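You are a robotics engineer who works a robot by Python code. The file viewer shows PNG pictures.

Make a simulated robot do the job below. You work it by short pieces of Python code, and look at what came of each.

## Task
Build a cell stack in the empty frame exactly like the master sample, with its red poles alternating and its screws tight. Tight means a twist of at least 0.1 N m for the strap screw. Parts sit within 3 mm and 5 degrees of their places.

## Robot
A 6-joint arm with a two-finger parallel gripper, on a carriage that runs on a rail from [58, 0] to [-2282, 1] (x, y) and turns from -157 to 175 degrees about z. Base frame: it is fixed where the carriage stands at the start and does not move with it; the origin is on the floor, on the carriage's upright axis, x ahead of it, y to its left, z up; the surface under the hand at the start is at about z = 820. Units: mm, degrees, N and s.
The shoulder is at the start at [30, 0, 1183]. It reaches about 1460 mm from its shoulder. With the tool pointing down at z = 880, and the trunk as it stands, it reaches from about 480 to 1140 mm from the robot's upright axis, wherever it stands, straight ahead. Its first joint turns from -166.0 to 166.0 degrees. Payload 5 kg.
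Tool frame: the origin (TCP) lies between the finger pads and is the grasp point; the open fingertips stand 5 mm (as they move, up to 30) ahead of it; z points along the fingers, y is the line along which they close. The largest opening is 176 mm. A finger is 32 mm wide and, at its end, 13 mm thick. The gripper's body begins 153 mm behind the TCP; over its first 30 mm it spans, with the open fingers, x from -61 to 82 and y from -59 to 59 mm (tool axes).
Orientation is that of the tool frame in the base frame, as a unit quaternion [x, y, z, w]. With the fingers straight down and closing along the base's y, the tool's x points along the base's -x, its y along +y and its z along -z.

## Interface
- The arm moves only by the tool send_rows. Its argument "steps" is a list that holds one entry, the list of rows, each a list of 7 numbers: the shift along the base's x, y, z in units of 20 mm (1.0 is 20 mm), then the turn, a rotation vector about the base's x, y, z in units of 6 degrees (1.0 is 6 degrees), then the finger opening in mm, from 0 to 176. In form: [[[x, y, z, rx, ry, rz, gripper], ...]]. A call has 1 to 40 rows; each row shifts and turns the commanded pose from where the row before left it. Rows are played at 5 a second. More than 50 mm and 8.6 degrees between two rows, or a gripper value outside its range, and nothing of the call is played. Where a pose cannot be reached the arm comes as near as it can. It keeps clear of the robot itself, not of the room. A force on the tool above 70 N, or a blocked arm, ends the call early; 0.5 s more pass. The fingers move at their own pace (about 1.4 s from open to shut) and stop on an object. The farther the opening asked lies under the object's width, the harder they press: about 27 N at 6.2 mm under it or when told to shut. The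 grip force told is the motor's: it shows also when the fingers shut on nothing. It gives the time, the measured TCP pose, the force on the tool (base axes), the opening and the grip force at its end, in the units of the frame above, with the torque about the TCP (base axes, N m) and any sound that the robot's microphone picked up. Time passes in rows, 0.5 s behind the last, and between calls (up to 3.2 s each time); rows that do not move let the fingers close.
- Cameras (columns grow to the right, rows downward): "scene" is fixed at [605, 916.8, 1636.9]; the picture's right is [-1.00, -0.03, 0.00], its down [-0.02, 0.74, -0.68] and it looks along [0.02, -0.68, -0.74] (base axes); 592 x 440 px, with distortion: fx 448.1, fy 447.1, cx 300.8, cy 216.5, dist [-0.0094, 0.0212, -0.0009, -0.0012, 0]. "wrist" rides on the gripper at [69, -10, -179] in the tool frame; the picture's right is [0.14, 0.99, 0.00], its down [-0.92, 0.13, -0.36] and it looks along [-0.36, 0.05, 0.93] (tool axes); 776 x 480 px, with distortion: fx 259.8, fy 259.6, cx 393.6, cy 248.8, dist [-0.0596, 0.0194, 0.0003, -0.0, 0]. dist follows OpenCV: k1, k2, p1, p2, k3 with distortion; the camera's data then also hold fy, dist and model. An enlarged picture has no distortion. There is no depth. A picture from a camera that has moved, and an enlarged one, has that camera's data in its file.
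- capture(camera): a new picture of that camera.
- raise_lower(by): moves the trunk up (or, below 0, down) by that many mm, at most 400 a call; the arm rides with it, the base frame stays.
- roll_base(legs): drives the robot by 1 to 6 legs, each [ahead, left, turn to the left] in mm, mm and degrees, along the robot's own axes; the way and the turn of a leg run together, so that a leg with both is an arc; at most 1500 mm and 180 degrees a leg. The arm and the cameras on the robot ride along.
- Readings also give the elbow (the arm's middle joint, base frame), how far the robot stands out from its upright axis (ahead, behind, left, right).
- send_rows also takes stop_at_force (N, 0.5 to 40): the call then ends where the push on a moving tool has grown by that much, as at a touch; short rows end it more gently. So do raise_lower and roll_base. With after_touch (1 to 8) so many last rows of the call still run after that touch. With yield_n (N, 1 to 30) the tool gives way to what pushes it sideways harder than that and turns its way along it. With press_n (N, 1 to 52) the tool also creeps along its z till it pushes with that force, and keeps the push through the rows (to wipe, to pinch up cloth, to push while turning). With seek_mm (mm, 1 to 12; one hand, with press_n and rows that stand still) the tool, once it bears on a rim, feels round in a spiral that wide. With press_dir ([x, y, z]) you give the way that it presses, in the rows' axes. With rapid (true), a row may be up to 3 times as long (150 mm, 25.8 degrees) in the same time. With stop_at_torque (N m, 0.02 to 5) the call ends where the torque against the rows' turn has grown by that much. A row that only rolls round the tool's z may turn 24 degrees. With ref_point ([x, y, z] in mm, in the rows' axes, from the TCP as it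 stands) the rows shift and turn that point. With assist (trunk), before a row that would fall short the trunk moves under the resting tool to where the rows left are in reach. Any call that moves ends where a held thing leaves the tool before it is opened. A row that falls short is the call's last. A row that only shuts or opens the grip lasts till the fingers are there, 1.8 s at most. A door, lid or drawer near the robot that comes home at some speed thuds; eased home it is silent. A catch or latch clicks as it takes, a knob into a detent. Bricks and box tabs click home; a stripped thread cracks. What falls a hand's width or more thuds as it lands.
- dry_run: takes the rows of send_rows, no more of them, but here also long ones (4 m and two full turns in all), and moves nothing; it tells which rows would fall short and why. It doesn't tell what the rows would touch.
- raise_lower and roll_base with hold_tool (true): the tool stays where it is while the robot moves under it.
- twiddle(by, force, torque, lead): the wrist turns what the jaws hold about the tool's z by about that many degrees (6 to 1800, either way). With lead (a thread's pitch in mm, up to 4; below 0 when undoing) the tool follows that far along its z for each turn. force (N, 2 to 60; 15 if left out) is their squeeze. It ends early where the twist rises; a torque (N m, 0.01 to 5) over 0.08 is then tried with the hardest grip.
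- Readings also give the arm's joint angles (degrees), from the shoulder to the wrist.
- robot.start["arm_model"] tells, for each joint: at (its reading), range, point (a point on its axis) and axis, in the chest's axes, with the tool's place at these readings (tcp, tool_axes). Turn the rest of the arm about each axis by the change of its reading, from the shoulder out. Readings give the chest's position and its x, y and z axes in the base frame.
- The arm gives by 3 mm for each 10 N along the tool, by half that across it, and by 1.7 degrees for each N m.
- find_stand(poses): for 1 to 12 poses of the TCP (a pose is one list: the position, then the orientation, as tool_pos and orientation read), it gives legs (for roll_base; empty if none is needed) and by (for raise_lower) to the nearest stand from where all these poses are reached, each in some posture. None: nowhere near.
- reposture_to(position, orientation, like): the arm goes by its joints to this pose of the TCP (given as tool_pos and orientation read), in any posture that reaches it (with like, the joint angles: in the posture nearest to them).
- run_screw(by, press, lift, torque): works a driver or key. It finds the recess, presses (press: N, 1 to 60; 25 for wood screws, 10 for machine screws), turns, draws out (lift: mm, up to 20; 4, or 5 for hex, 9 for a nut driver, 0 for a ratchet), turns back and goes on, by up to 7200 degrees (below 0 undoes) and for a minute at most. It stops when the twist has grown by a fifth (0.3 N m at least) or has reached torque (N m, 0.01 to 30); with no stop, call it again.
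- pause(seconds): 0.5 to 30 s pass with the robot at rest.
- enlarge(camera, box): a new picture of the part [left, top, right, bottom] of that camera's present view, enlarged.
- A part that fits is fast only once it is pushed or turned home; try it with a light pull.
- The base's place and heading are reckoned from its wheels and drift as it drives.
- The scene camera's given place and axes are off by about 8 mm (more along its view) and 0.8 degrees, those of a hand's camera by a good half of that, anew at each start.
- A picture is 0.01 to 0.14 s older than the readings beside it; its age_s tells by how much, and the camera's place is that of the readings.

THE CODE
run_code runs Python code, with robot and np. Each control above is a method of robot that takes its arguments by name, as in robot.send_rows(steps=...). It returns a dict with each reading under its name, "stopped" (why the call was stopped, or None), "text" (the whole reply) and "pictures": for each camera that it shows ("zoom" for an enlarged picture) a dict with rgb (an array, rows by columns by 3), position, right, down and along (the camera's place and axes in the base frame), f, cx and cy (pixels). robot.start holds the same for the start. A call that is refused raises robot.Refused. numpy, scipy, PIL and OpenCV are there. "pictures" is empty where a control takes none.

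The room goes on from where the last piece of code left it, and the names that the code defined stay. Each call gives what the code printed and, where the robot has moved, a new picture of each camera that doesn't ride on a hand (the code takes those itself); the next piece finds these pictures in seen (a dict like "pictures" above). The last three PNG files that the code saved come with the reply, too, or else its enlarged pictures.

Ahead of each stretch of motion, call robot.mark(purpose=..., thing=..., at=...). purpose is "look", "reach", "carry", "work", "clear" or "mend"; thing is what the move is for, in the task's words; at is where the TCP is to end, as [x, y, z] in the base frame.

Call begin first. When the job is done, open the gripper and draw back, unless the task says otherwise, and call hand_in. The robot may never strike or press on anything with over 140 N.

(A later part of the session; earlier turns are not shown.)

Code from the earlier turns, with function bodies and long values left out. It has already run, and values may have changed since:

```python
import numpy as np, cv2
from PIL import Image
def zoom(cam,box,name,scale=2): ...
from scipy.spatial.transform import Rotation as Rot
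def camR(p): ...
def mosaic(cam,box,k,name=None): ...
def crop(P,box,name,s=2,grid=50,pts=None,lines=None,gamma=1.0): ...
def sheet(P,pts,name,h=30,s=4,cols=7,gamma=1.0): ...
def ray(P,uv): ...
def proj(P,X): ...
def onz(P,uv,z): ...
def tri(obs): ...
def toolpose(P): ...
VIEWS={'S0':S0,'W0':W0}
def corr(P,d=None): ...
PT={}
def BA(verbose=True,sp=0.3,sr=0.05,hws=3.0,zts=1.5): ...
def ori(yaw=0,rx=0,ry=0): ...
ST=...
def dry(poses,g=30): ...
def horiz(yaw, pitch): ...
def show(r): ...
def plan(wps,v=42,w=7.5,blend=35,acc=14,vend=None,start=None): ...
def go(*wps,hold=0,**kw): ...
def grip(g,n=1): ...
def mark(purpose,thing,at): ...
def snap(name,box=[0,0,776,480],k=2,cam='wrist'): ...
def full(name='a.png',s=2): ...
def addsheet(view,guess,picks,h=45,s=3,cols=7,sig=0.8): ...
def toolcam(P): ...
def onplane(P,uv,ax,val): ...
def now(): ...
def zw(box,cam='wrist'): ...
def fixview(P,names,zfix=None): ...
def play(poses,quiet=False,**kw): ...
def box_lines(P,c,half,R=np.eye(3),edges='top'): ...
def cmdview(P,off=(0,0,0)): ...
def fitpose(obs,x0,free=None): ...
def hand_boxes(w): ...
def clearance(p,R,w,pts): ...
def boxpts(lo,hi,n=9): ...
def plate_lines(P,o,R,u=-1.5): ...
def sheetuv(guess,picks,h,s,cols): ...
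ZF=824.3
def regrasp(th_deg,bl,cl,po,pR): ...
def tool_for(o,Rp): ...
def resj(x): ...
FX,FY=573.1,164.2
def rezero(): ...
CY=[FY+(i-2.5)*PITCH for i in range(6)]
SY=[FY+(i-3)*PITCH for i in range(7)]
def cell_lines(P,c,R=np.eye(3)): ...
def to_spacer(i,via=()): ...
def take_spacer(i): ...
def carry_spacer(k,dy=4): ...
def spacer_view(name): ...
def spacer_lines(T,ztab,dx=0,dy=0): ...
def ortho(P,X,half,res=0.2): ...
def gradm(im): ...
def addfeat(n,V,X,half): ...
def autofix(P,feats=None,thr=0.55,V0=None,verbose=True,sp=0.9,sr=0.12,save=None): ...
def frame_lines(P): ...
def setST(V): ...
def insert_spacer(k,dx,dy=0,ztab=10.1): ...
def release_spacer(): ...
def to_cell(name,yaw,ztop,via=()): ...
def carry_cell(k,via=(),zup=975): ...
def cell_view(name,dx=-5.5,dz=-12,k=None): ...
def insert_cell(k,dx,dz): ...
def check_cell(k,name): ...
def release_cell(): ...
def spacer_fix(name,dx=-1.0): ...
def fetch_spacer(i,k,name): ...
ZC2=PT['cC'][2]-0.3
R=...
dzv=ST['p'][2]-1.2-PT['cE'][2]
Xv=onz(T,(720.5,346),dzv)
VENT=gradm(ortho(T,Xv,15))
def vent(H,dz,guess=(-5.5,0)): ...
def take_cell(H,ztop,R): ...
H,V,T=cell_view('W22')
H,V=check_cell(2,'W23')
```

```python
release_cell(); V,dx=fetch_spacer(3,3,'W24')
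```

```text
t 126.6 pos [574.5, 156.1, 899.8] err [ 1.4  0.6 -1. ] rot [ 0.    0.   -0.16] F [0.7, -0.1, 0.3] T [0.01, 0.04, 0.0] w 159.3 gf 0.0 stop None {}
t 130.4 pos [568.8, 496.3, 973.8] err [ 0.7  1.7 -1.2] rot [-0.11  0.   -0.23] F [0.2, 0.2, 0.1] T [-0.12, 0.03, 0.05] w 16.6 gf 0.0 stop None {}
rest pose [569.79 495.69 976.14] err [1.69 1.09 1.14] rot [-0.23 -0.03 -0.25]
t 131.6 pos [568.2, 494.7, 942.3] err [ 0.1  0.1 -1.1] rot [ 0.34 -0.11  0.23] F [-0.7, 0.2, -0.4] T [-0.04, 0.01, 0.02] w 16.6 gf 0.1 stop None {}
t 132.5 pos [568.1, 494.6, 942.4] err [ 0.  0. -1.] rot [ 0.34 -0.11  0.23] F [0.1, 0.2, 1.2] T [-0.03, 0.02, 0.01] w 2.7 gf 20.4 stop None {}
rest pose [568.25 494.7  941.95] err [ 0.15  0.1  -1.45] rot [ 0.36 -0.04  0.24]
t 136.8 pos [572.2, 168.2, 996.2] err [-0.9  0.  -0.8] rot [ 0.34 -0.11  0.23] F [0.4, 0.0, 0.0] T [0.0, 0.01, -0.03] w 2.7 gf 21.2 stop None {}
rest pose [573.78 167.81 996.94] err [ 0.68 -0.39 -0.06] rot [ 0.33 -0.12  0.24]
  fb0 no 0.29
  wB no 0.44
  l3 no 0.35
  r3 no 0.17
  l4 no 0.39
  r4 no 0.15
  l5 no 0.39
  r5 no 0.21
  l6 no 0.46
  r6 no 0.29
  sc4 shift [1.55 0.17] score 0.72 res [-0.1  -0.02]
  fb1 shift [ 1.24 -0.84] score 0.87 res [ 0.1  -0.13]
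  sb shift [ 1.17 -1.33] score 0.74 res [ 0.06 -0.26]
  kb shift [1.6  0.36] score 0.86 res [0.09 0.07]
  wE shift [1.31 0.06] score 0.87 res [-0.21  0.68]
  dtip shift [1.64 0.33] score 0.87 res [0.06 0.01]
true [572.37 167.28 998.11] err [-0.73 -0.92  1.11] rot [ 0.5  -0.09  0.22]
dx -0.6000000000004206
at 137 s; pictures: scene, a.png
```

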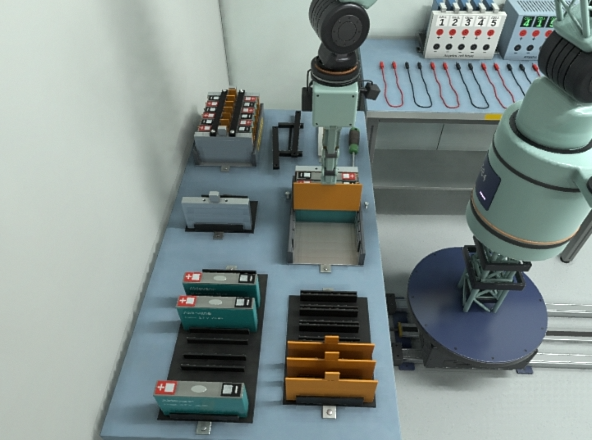

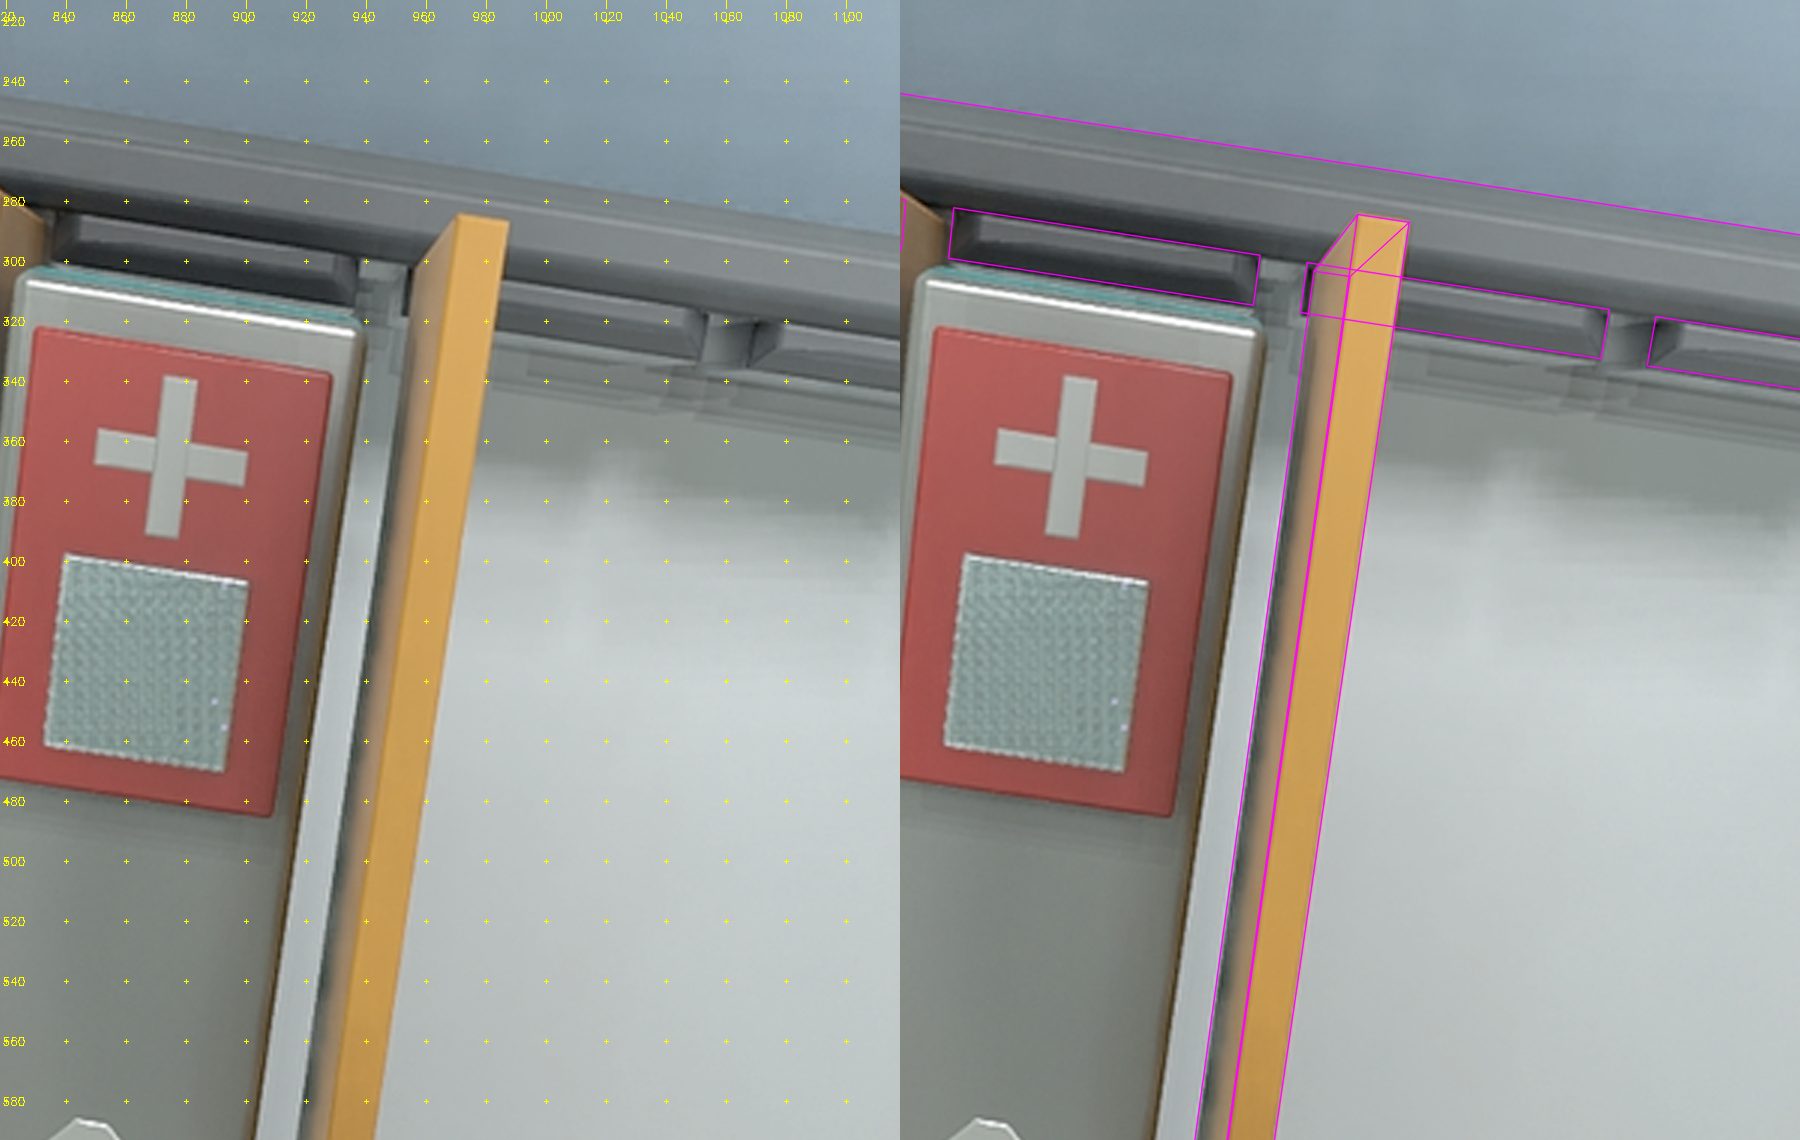

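```python
def setST2(V,lever,gain=0.5):
    Rt=Rot.from_matrix(V['toolR']); e=(Rt*ST['R'].inv()).as_rotvec(); Rn=Rot.from_rotvec(gain*e)*ST['R']
    ST['p']=V['tool']+Rt.apply(lever)-Rn.apply(lever); ST['R']=Rn
def rezero(gain=0.4):
    R,t=now(); t2=np.array(ST['last']['tool_pos']); R2=Rot.from_quat(ST['last']['orientation'])
    Rt=Rot.concatenate([Rot.from_matrix(R),R2]).mean(weights=[.7,.3]); e=(Rt*ST['R'].inv()).as_rotvec()
    ST['p']=ST['p']+0.75*(0.5*t+0.5*t2-ST['p']); ST['R']=Rot.from_rotvec(gain*e)*ST['R']
setST2(V,(0,0,120)); r=insert_spacer(3,-0.4,ztab=9.5)
if ST['p'][2]<946.5:
    release_spacer(); p=ST['p']
    c,R,H=to_cell('cC',-90,ZC2,via=[((p[0],p[1],985),None,9),((p[0]+30,p[1]+40,1005),ori(-12),168)])
```

```text
STOPPED: stopped in row 9: the force on the tool changed by as much as was asked; the commanded pose now lies on the row's line, as far along as the tool got
t 139.8 pos [571.5, 163.3, 942.6] err [-1.2 -1.   0. ] rot [-0.11 -0.11  0.  ] F [0.1, -0.1, 0.4] T [0.04, 0.04, -0.07] w 2.7 gf 20.8 stop stopped in row 9: the force on the tool changed by as much as was asked; the commanded pose now lies on the row's line, as far along as the tool got {}
rest pose [571.44 165.61 944.12] err [-1.26  1.31  1.52] rot [ 0.   -0.06  0.08]
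above seat -0.9999999999998863
t 140.7 pos [571.4, 163.3, 942.6] err [-1.3 -1.   0. ] rot [-0.11 -0.11  0.  ] F [0.4, 0.5, -1.1] T [-0.01, -0.02, 0.02] w 8.3 gf 0.0 stop None {}
t 144.9 pos [787.7, 406.2, 948.7] err [-0.38  0.12  1.04] rot [-0.24  0.24 -0.  ] F [0.5, -0.7, -0.6] T [0.06, 0.02, -0.04] w 167.7 gf 0.0 stop None {}
rest pose [788.64 406.26 950.11] err [0.55 0.18 2.45] rot [-0.16  0.15  0.08]
at 145 s; pictures: scene, a.png
```

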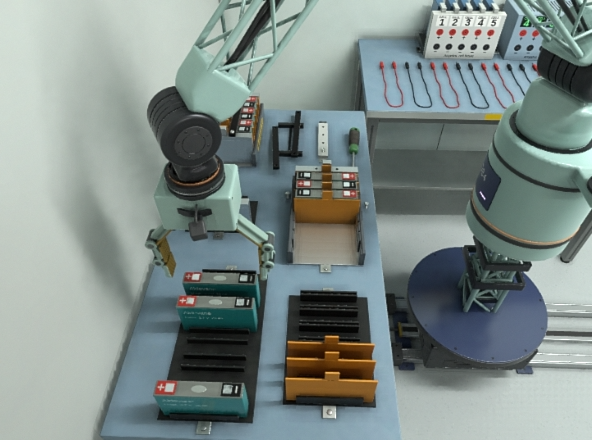

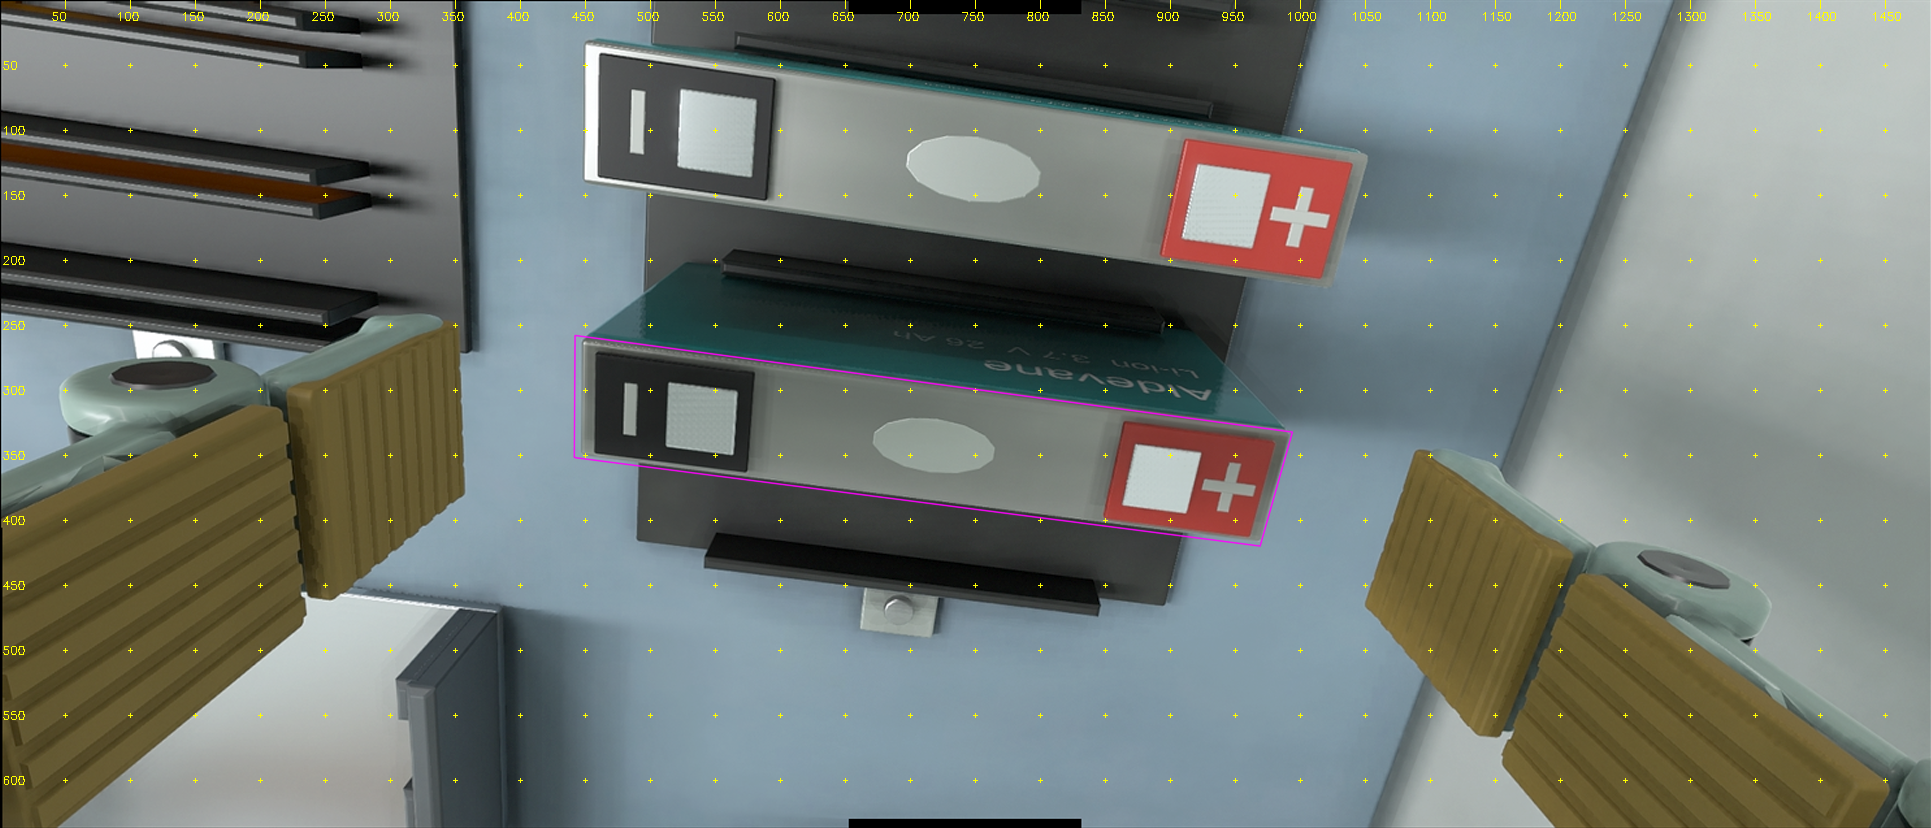

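```python
take_cell(H,ZC2,R); carry_cell(3,zup=975); H,V,T=cell_view('W25'); Xv=vent(H,-11.6)
```

```text
rest pose [788.64 406.26 950.11] err [0.55 0.18 2.45] rot [-0.16  0.15  0.08]
vent [-5.1   0.2  37.01] 0.96
[788.3  406.55 899.66]
t 146.1 pos [787.1, 405.9, 898.5] err [-1.2  -0.65 -1.16] rot [-0.24  0.24 -0.  ] F [-0.4, -0.5, 0.2] T [-0.01, -0.01, 0.0] w 164.2 gf 0.1 stop None {}
t 147.1 pos [787.1, 406.0, 898.6] err [-1.2  -0.55 -1.06] rot [-0.24  0.08 -0.  ] F [-0.3, 1.2, 6.3] T [0.18, 1.95, -0.05] w 147.9 gf 26.8 stop None {}
rest pose [785.6  404.74 901.83] err [-2.71 -1.81  2.17] rot [-0.09  0.16 -0.08]
t 150.9 pos [572.5, 193.1, 958.3] err [-0.6  0.1  0.3] rot [-0.08  0.24 -0.  ] F [-0.1, -0.3, -7.5] T [0.03, -0.02, -0.03] w 147.9 gf 26.8 stop None {}
rest pose [572.98 192.21 959.36] err [-0.12 -0.79  1.36] rot [-0.21  0.23  0.16]
  sc4 no 0.21
  fb0 no 0.39
  wB no 0.31
  dtip no 0.27
  l3 no 0.05
  r3 no 0.19
  l4 no 0.46
  r4 no 0.23
  fb1 shift [ 0.03 -1.59] score 0.71 res [-0.26 -0.91]
  sb shift [-0.02 -1.38] score 0.6 res [-0.16 -0.15]
  wE shift [ 0.36 -0.08] score 0.66 res [-0.36  0.11]
  l5 shift [0.81 0.14] score 0.79 res [0.16 0.17]
  r5 shift [0.68 0.46] score 0.78 res [0.15 0.01]
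  l6 shift [0.79 0.13] score 0.85 res [0.11 0.17]
  r6 shift [0.6  0.47] score 0.87 res [0.3  0.04]
true [572.19 190.7  959.05] err [-0.91 -2.3   1.05] rot [ 0.61  0.19 -0.01]
vent [ -5.3   0.  -11.6] 0.77
at 151 s; pictures: scene, a.png
```

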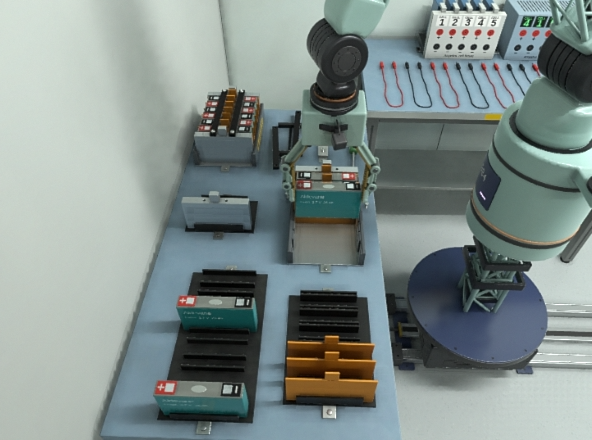

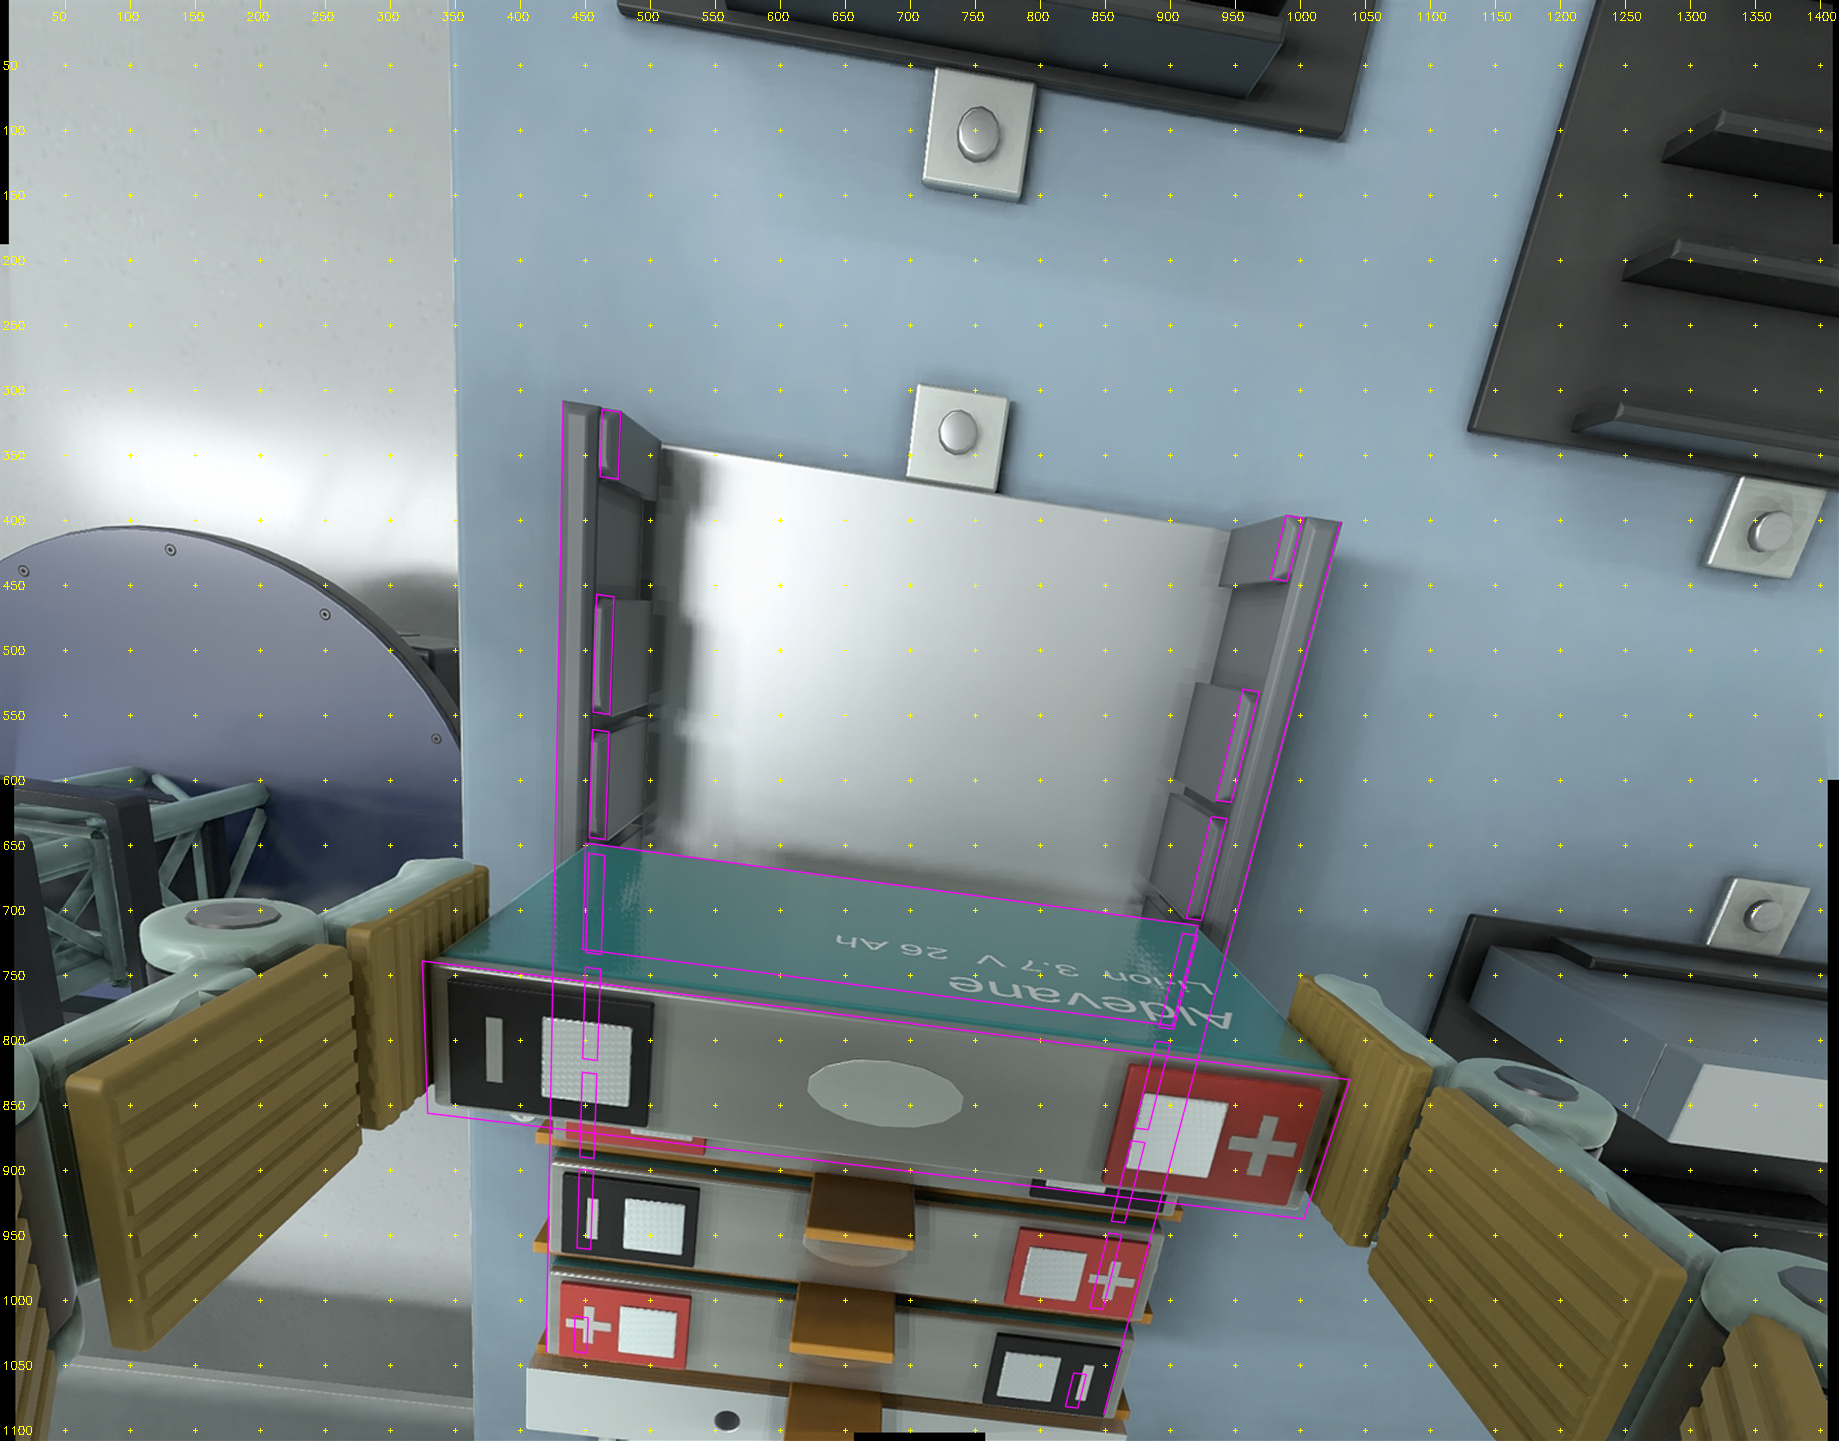

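```python
V=autofix(H,feats=['l5','r5','l6','r6'],thr=0.6,sr=0.08)
for n,X,h_ in [('fb1y',(PT['fb1'][0],PT['fb1'][1]+3,822.5),13),('sby',(PT['sb'][0],PT['sb'][1]-3,822.5),13),('l7',(FX-81,FY+122,868),9),('r7',(FX+81,FY+122,868),9)]: addfeat(n,V,X,h_)
FY90=['l4','r4','l5','r5','l6','r6','l7','r7','fb1y','sby']
def check_cell(k,name):
    H=snap(name,[220,0,580,330],3); V=autofix(H,feats=FY90,thr=0.65,verbose=False,sr=0.08); print('true',V['tool'],(Rot.from_matrix(V['toolR'])*ST['R'].inv()).as_rotvec(degrees=True))
    u0=proj(V,(FX,CY[k],900)); L=box_lines(V,(FX,CY[k],ZF+44.3),(74,13.25,44.3),edges='all')[:8]
    crop(H,[u0[0]-400,u0[1]-260,u0[0]+400,u0[1]+260],'a.png',s=2.2,grid=50,lines=L,gamma=0.8); return H,V
def cell_view(name,dx=-5.5,dz=-12,k=None):
    H=snap(name,[220,0,580,330],3); T=toolcam(H); V=autofix(H,feats=FY90,thr=0.65,sr=0.08)
    L=cell_lines(T,(dx,0,dz))[:8]+frame_lines(V)
    crop(H,[0,300,H['rgb'].shape[1],H['rgb'].shape[0]],'a.png',s=1.3,grid=50,lines=L,gamma=0.8); return H,V,T
setST2(V,(0,0,77)); insert_cell(3,-5.4,-11.3); H,V=check_cell(3,'W26')
```

```text
l5 shift [0.81 0.14] score 0.79 res [ 0.   -0.06]
  r5 shift [0.68 0.46] score 0.78 res [0.01 0.04]
  l6 shift [0.79 0.13] score 0.85 res [ 0.02 -0.04]
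  r6 shift [0.6  0.47] score 0.87 res [-0.02  0.07]
true [572.2  191.93 959.59] err [-0.9  -1.07  1.59] rot [-0.21  0.24  0.07]
STOPPED: stopped in row 9: the force on the tool changed by as much as was asked; the commanded pose now lies on the row's line, as far along as the tool got
t 154.1 pos [573.2, 185.6, 902.0] err [ 0.1   1.29 -0.01] rot [-0.16 -0.16 -0.  ] F [0.8, 0.8, -7.1] T [0.07, 0.06, -0.01] w 147.9 gf 26.9 stop stopped in row 9: the force on the tool changed by as much as was asked; the commanded pose now lies on the row's line, as far along as the tool got {}
rest pose [573.24 185.56 902.77] err [0.14 1.26 0.77] rot [ 0.   -0.21  0.08]
above seat 0.40624061763674035
true [572.35 184.13 902.46] [-0.07 -0.19  0.09]
at 154 s; pictures: scene, a.png
```

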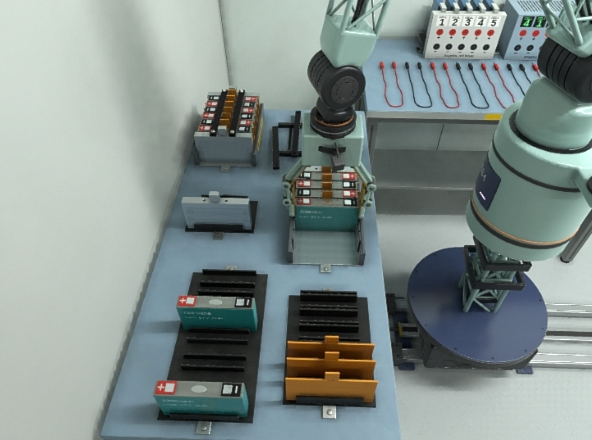

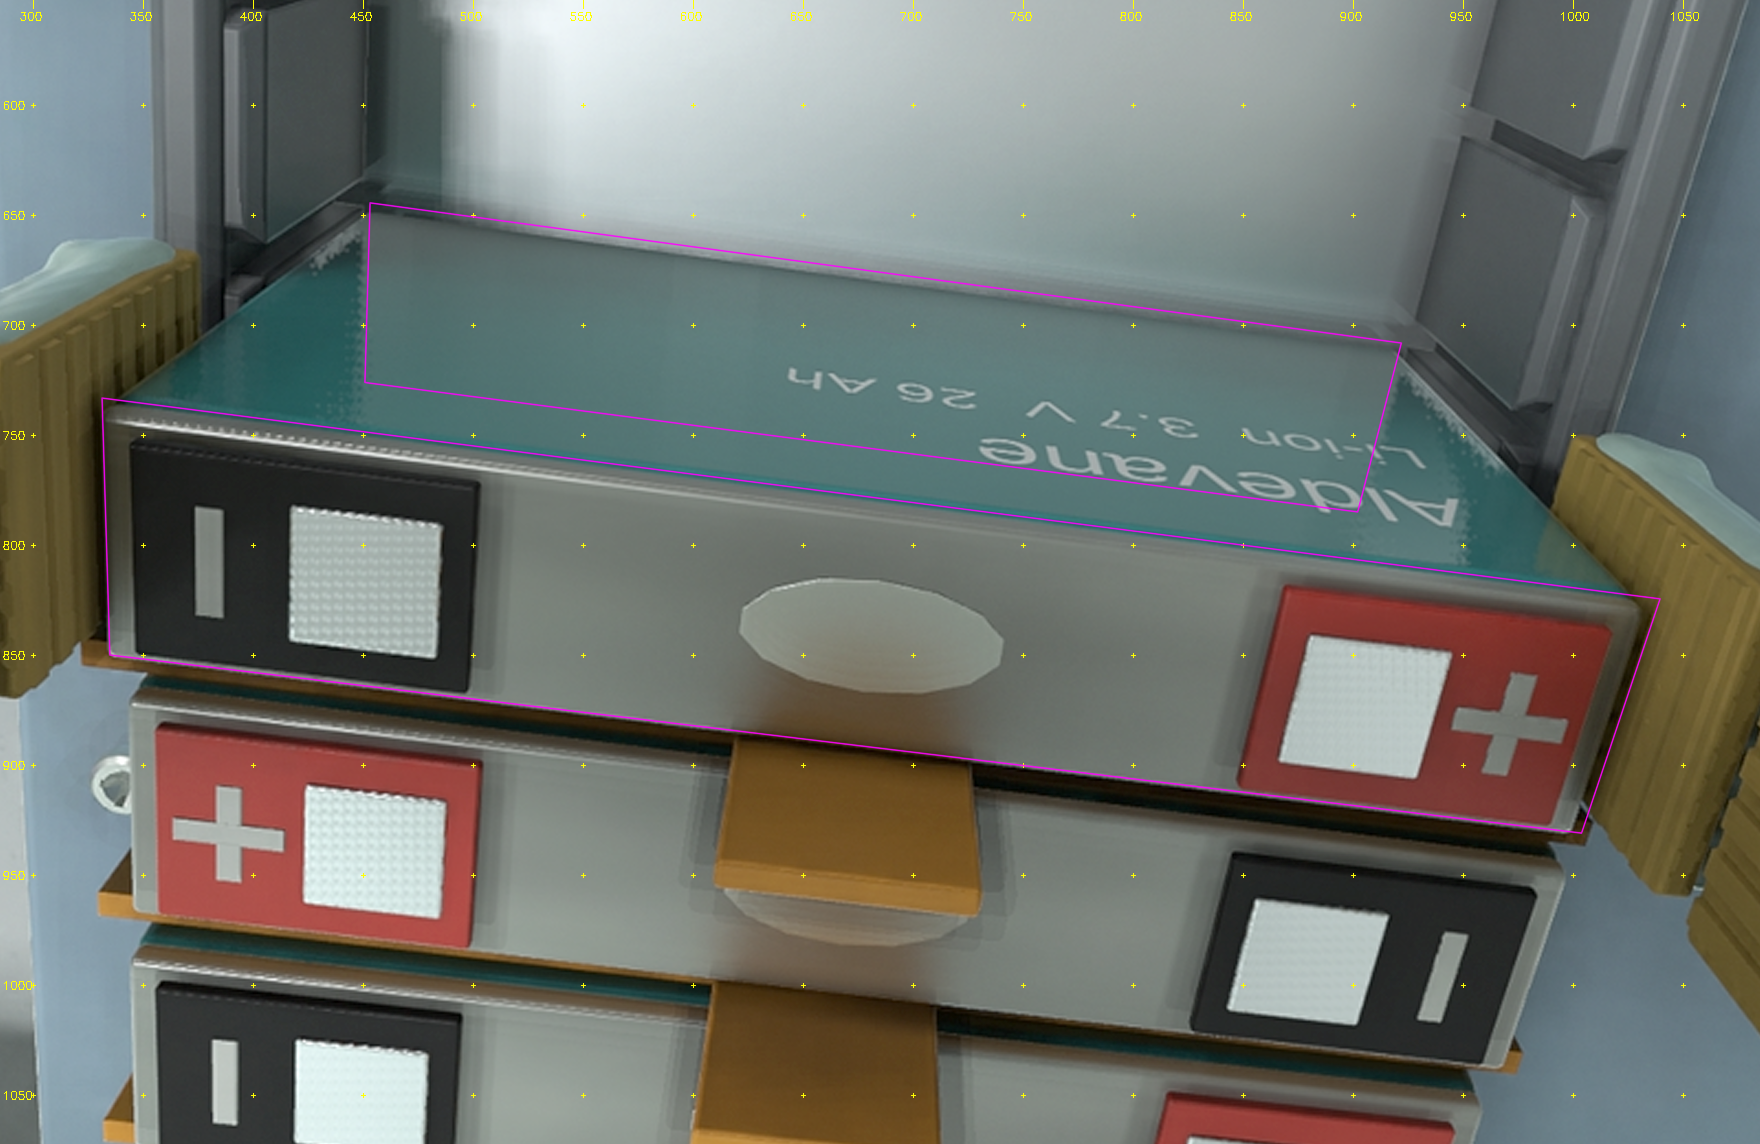

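```python
V24=autofix(VIEWS['W24'],feats=['sc4','fb1','kb','dtip','wE'],sr=0.06,verbose=False)
for n,X,h_ in [('s5',(FX-80,SY[5],867),6),('s6',(FX-80,SY[6]-2,867),6),('s7',(FX-81,FY+122,868),9),('fb1x',(PT['fb1'][0],PT['fb1'][1]+3,822.5),13),('sbx',(PT['sb'][0],PT['sb'][1]-3,822.5),13)]: addfeat(n,V24,X,h_)
F0=['sc4','kb','dtip','s5','s6','s7','fb1x','sbx']
def spacer_fix(name,dx=-1.0):
    H=snap(name,[160,80,620,300],4); V=autofix(H,feats=F0,thr=0.62,sr=0.07); T=toolcam(H)
    xs=np.arange(70,86,0.1); U=proj(T,np.c_[xs,np.zeros_like(xs),np.full_like(xs,35.9)]).astype(np.float32)
    col=cv2.remap(H['rgb'],U[:,0:1],U[:,1:2],cv2.INTER_LINEAR)[:,0].astype(float); o=col[:,0]-col[:,2]
    dx=xs[np.where(o>o[:20].mean()/2)[0].max()]-78; print('dx',dx)
    u0=proj(T,(78,0,80)); bx=[u0[0]-150,u0[1]-80,u0[0]+150,u0[1]+220]
    a=crop(H,bx,None,s=3,grid=20,gamma=0.7); b=crop(H,bx,None,s=3,grid=0,lines=spacer_lines(T,10.1,dx)+frame_lines(V),gamma=0.7)
    Image.fromarray(np.hstack([a,b])).save('a.png'); return V,dx
release_cell(); V,dx=fetch_spacer(4,4,'W27')
```

```text
t 154.7 pos [573.1, 185.7, 901.6] err [ 0.    1.39 -0.41] rot [-0.16 -0.16 -0.  ] F [-0.7, -0.1, 0.2] T [-0.03, 0.01, 0.01] w 159.4 gf 0.1 stop None {}
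t 158.5 pos [568.7, 532.7, 974.4] err [ 0.6  2.1 -0.6] rot [-0.11  0.23  0.  ] F [0.2, 0.0, -0.8] T [0.03, 0.01, -0.04] w 16.3 gf 0.1 stop None {}
rest pose [570.41 532.74 974.8 ] err [ 2.31  2.14 -0.2 ] rot [-0.05  0.27 -0.01]
t 159.7 pos [566.8, 530.1, 942.4] err [-1.3 -0.5 -1. ] rot [ 0.   -0.11  0.  ] F [0.4, 0.0, 0.5] T [-0.03, 0.02, -0.01] w 16.3 gf 0.1 stop None {}
t 160.7 pos [566.8, 529.9, 942.4] err [-1.3 -0.7 -1. ] rot [ 0.   -0.11 -0.11] F [-0.2, -0.3, -0.6] T [-0.05, -0.04, 0.02] w 2.6 gf 21.3 stop None {}
rest pose [566.23 531.29 944.59] err [-1.87  0.69  1.19] rot [ 0.05 -0.11 -0.07]
t 165.0 pos [570.3, 198.0, 995.9] err [-2.8 -0.8 -1.1] rot [ 0.   -0.11  0.  ] F [0.3, 0.1, -0.9] T [0.04, 0.01, 0.04] w 2.6 gf 21.3 stop None {}
rest pose [568.73 198.86 997.27] err [-4.37  0.06  0.27] rot [-0.05 -0.12 -0.06]
  sc4 shift [-2.01  1.25] score 0.68 res [-0.05 -0.04]
  kb shift [-1.97  1.01] score 0.81 res [0.04 0.02]
  dtip shift [-2.01  1.11] score 0.82 res [ 0.03 -0.01]
  s5 shift [-1.89  1.5 ] score 0.8 res [-0.04  0.16]
  s6 shift [-1.87  1.41] score 0.89 res [-0.04  0.08]
  s7 shift [-1.83  1.43] score 0.98 res [-0.03  0.12]
  fb1x shift [-1.84  0.88] score 0.97 res [ 0.03 -0.28]
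  sbx shift [-1.82  1.04] score 0.93 res [ 0.02 -0.06]
true [570.52 197.4  997.32] err [-2.58 -1.4   0.32] rot [ 0.02 -0.15 -0.03]
dx -1.6000000000003638
at 165 s; pictures: scene, a.png
```

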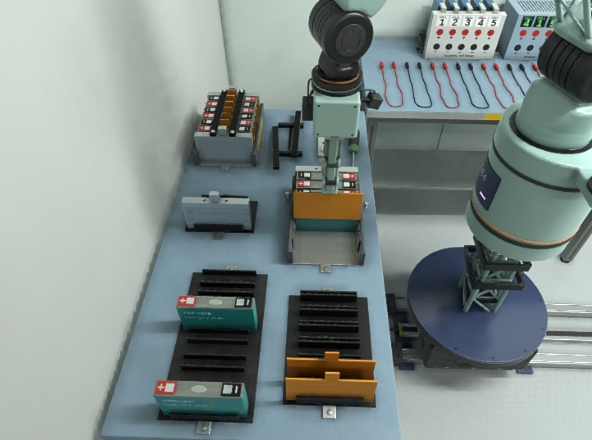

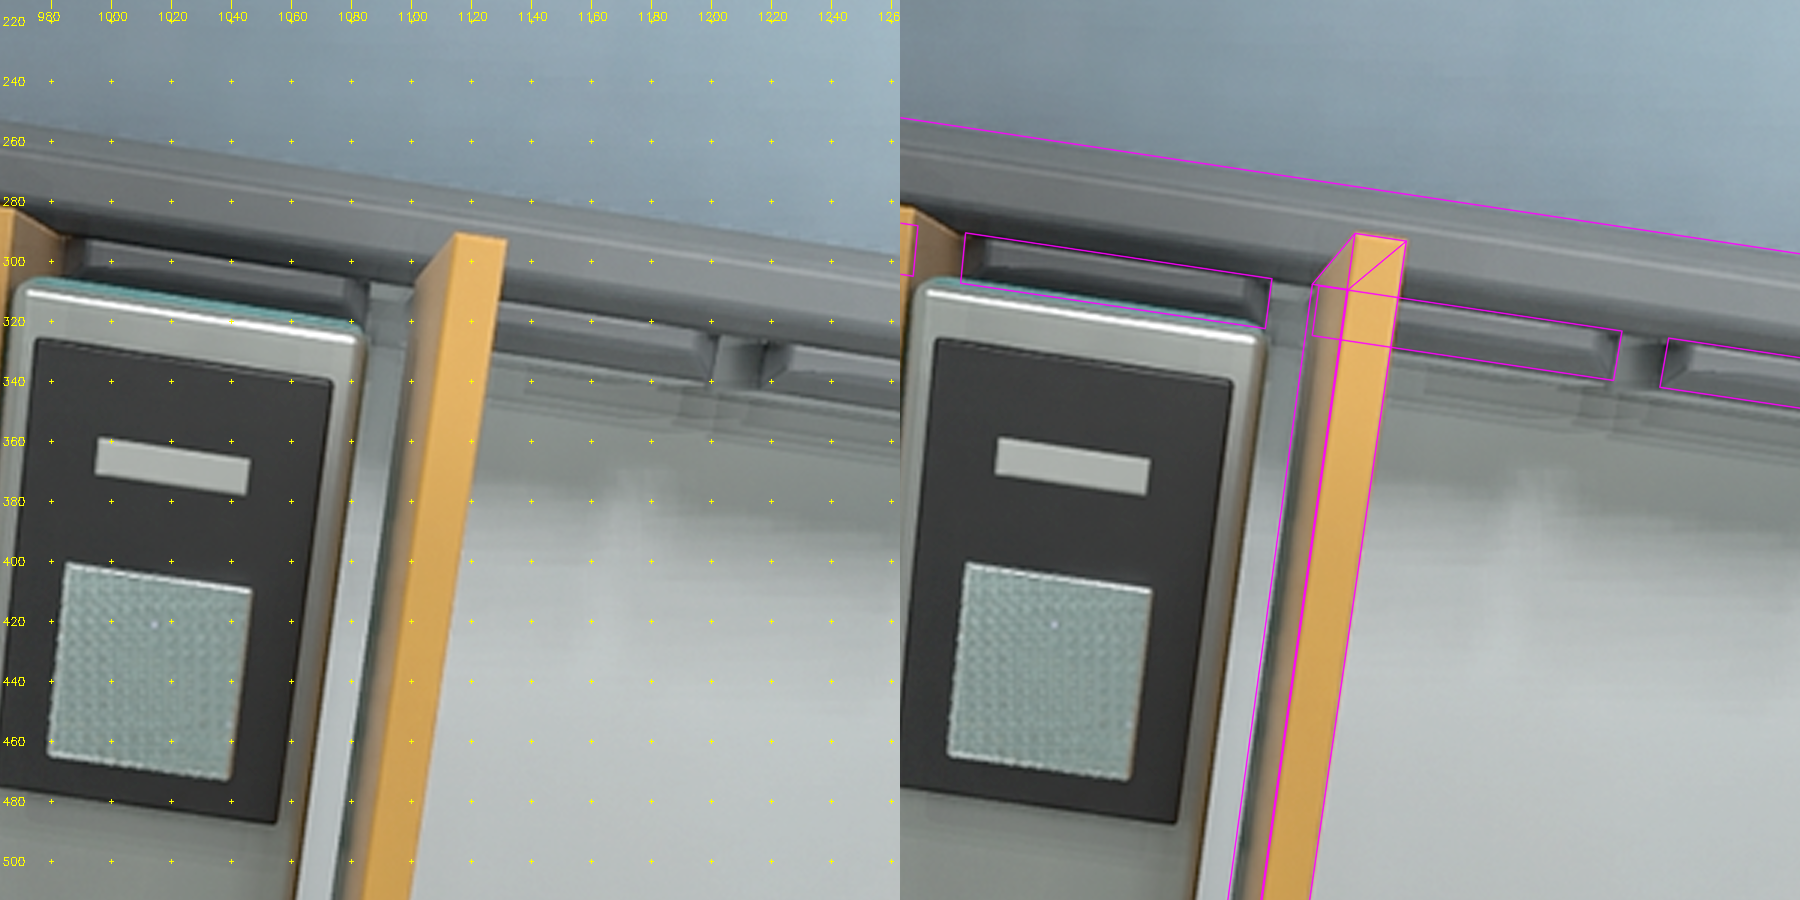

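```python
setST2(V,(0,0,120)); r=insert_spacer(4,-1.6,ztab=9.8)
if ST['p'][2]<946.5:
    release_spacer(); p=ST['p']
    c,R,H=to_cell('cD',90,ZC2,via=[((p[0],p[1],985),None,9),((p[0]+30,p[1]+40,1005),ori(12),168)])
```

```text
STOPPED: stopped in row 8: the force on the tool changed by as much as was asked; the commanded pose now lies on the row's line, as far along as the tool got
t 168.1 pos [572.3, 196.6, 942.9] err [0.8 1.7 0. ] rot [0.23 0.   0.  ] F [0.9, -0.6, -0.5] T [-0.03, 0.03, 0.02] w 2.6 gf 20.7 stop stopped in row 8: the force on the tool changed by as much as was asked; the commanded pose now lies on the row's line, as far along as the tool got {}
rest pose [572.01 195.15 943.59] err [0.51 0.25 0.69] rot [0.25 0.08 0.06]
above seat -0.9999999999998863
t 168.9 pos [572.3, 196.6, 942.9] err [0.8 1.7 0. ] rot [0.23 0.   0.  ] F [0.5, 0.1, -0.3] T [0.02, 0.02, 0.01] w 7.8 gf 0.1 stop None {}
t 173.1 pos [788.4, 452.2, 948.1] err [0.38 1.04 0.44] rot [-0.08  0.24  0.  ] F [0.1, -0.1, -0.5] T [-0.01, -0.02, 0.02] w 168.5 gf 0.0 stop None {}
rest pose [788.77 453.63 949.44] err [0.75 2.46 1.79] rot [-0.1   0.19  0.03]
at 173 s; pictures: scene, a.png
```

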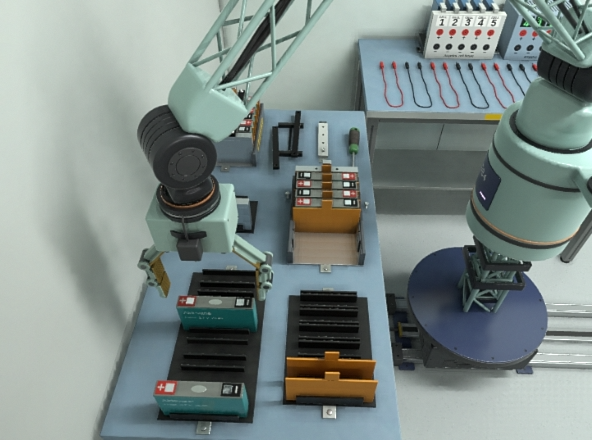

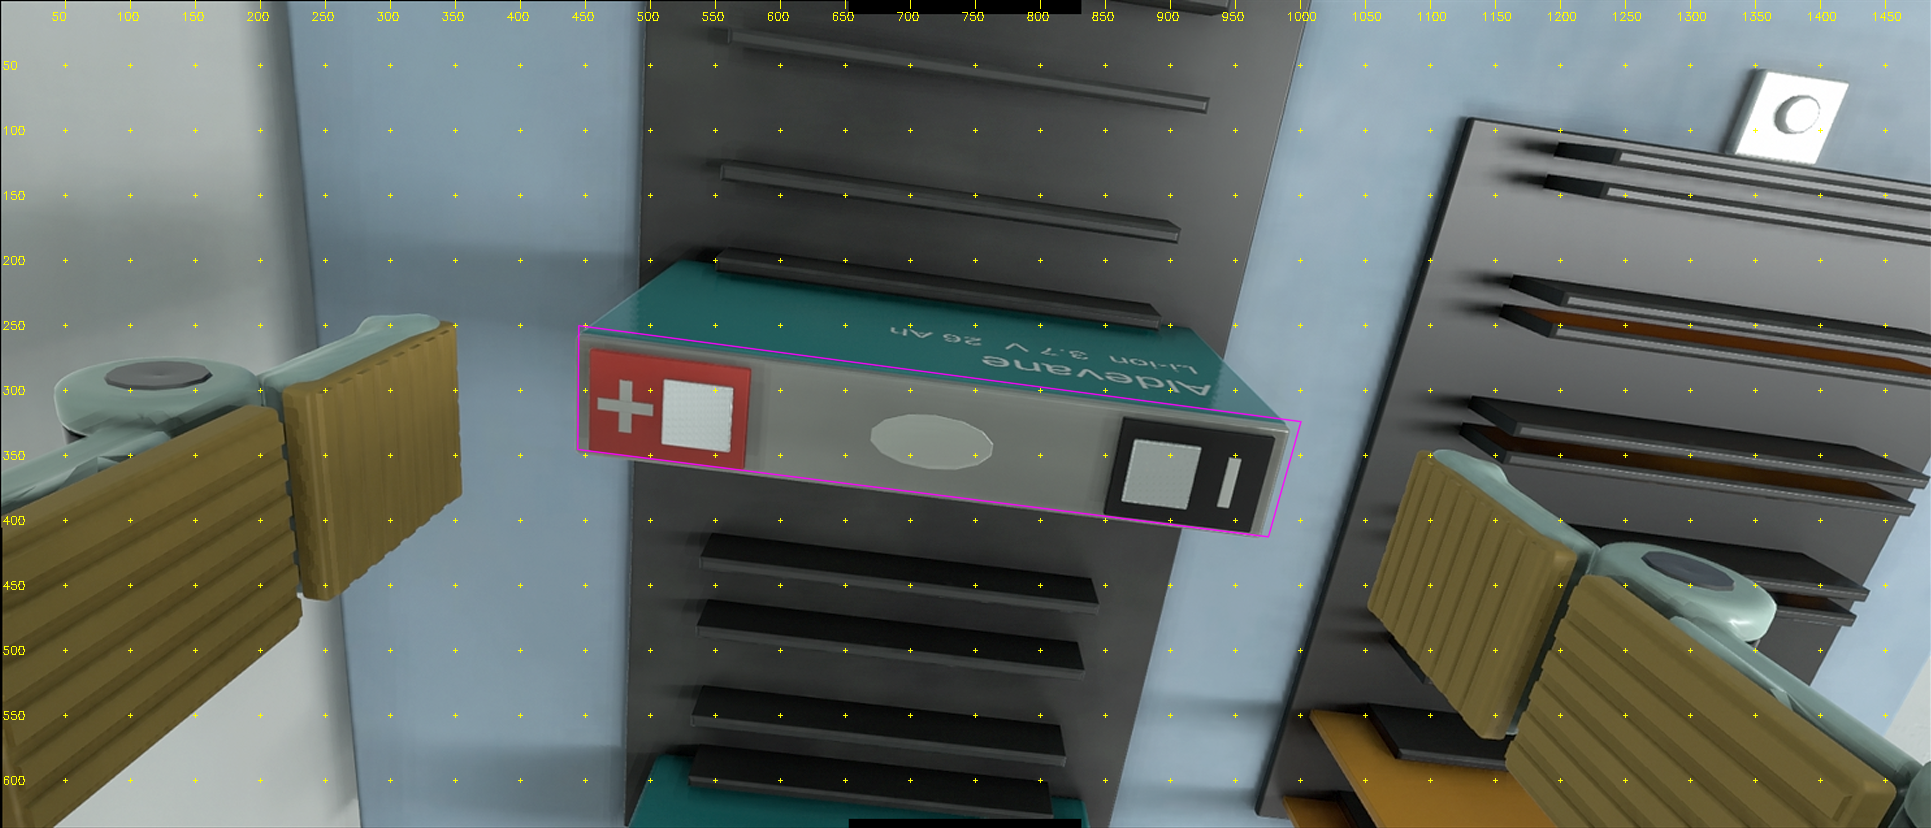

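```python
take_cell(H,ZC2,R); carry_cell(4,via=[((690,380,975),ori(0)),((595,300,975),ori(-82))],zup=975); H,V,T=cell_view('W28'); Xv=vent(H,-11.6)
```

```text
rest pose [788.77 453.63 949.44] err [0.75 2.46 1.79] rot [-0.1   0.19  0.03]
vent [-4.3  -0.2  36.54] 0.93
[788.59 451.25 899.66]
t 174.5 pos [788.6, 450.2, 898.4] err [ 0.01 -1.05 -1.26] rot [-0.16  0.32  0.  ] F [-0.7, 0.4, 0.1] T [-0.02, 0.0, -0.03] w 165.0 gf 0.0 stop None {}
t 175.4 pos [788.3, 451.6, 898.8] err [-0.29  0.35 -0.86] rot [-0.16  0.32  0.  ] F [-0.2, 0.7, 0.4] T [-0.19, 0.24, 0.02] w 147.8 gf 26.3 stop None {}
rest pose [789.73 451.64 901.36] err [1.13 0.39 1.71] rot [-0.08  0.12 -0.17]
t 182.4 pos [572.9, 223.6, 956.5] err [-0.2  0.  -1.5] rot [-0.32  0.16 -0.16] F [0.4, -1.0, -7.6] T [0.04, 0.03, -0.03] w 147.8 gf 26.6 stop None {}
rest pose [573.13 223.09 958.86] err [ 0.03 -0.51  0.86] rot [-0.21  0.19 -0.07]
  l4 no 0.12
  r4 no 0.12
  l5 no 0.52
  r5 no 0.26
  l6 shift [-0.41  1.63] score 0.82 res [-0.07  0.18]
  r6 shift [-0.66  1.67] score 0.8 res [-0.    0.31]
  fb1y shift [-0.45  0.94] score 0.96 res [ 0.02 -0.32]
  sby shift [-0.37  1.1 ] score 0.92 res [ 0.05 -0.05]
  l7 shift [-0.38  1.38] score 0.94 res [-0.07 -0.  ]
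  r7 shift [-0.6   1.22] score 0.88 res [ 0.06 -0.08]
true [573.63 221.67 959.35] err [ 0.53 -1.93  1.35] rot [-0.16  0.19 -0.03]
vent [ -3.5  -0.2 -11.6] 0.64
at 182 s; pictures: scene, a.png
```

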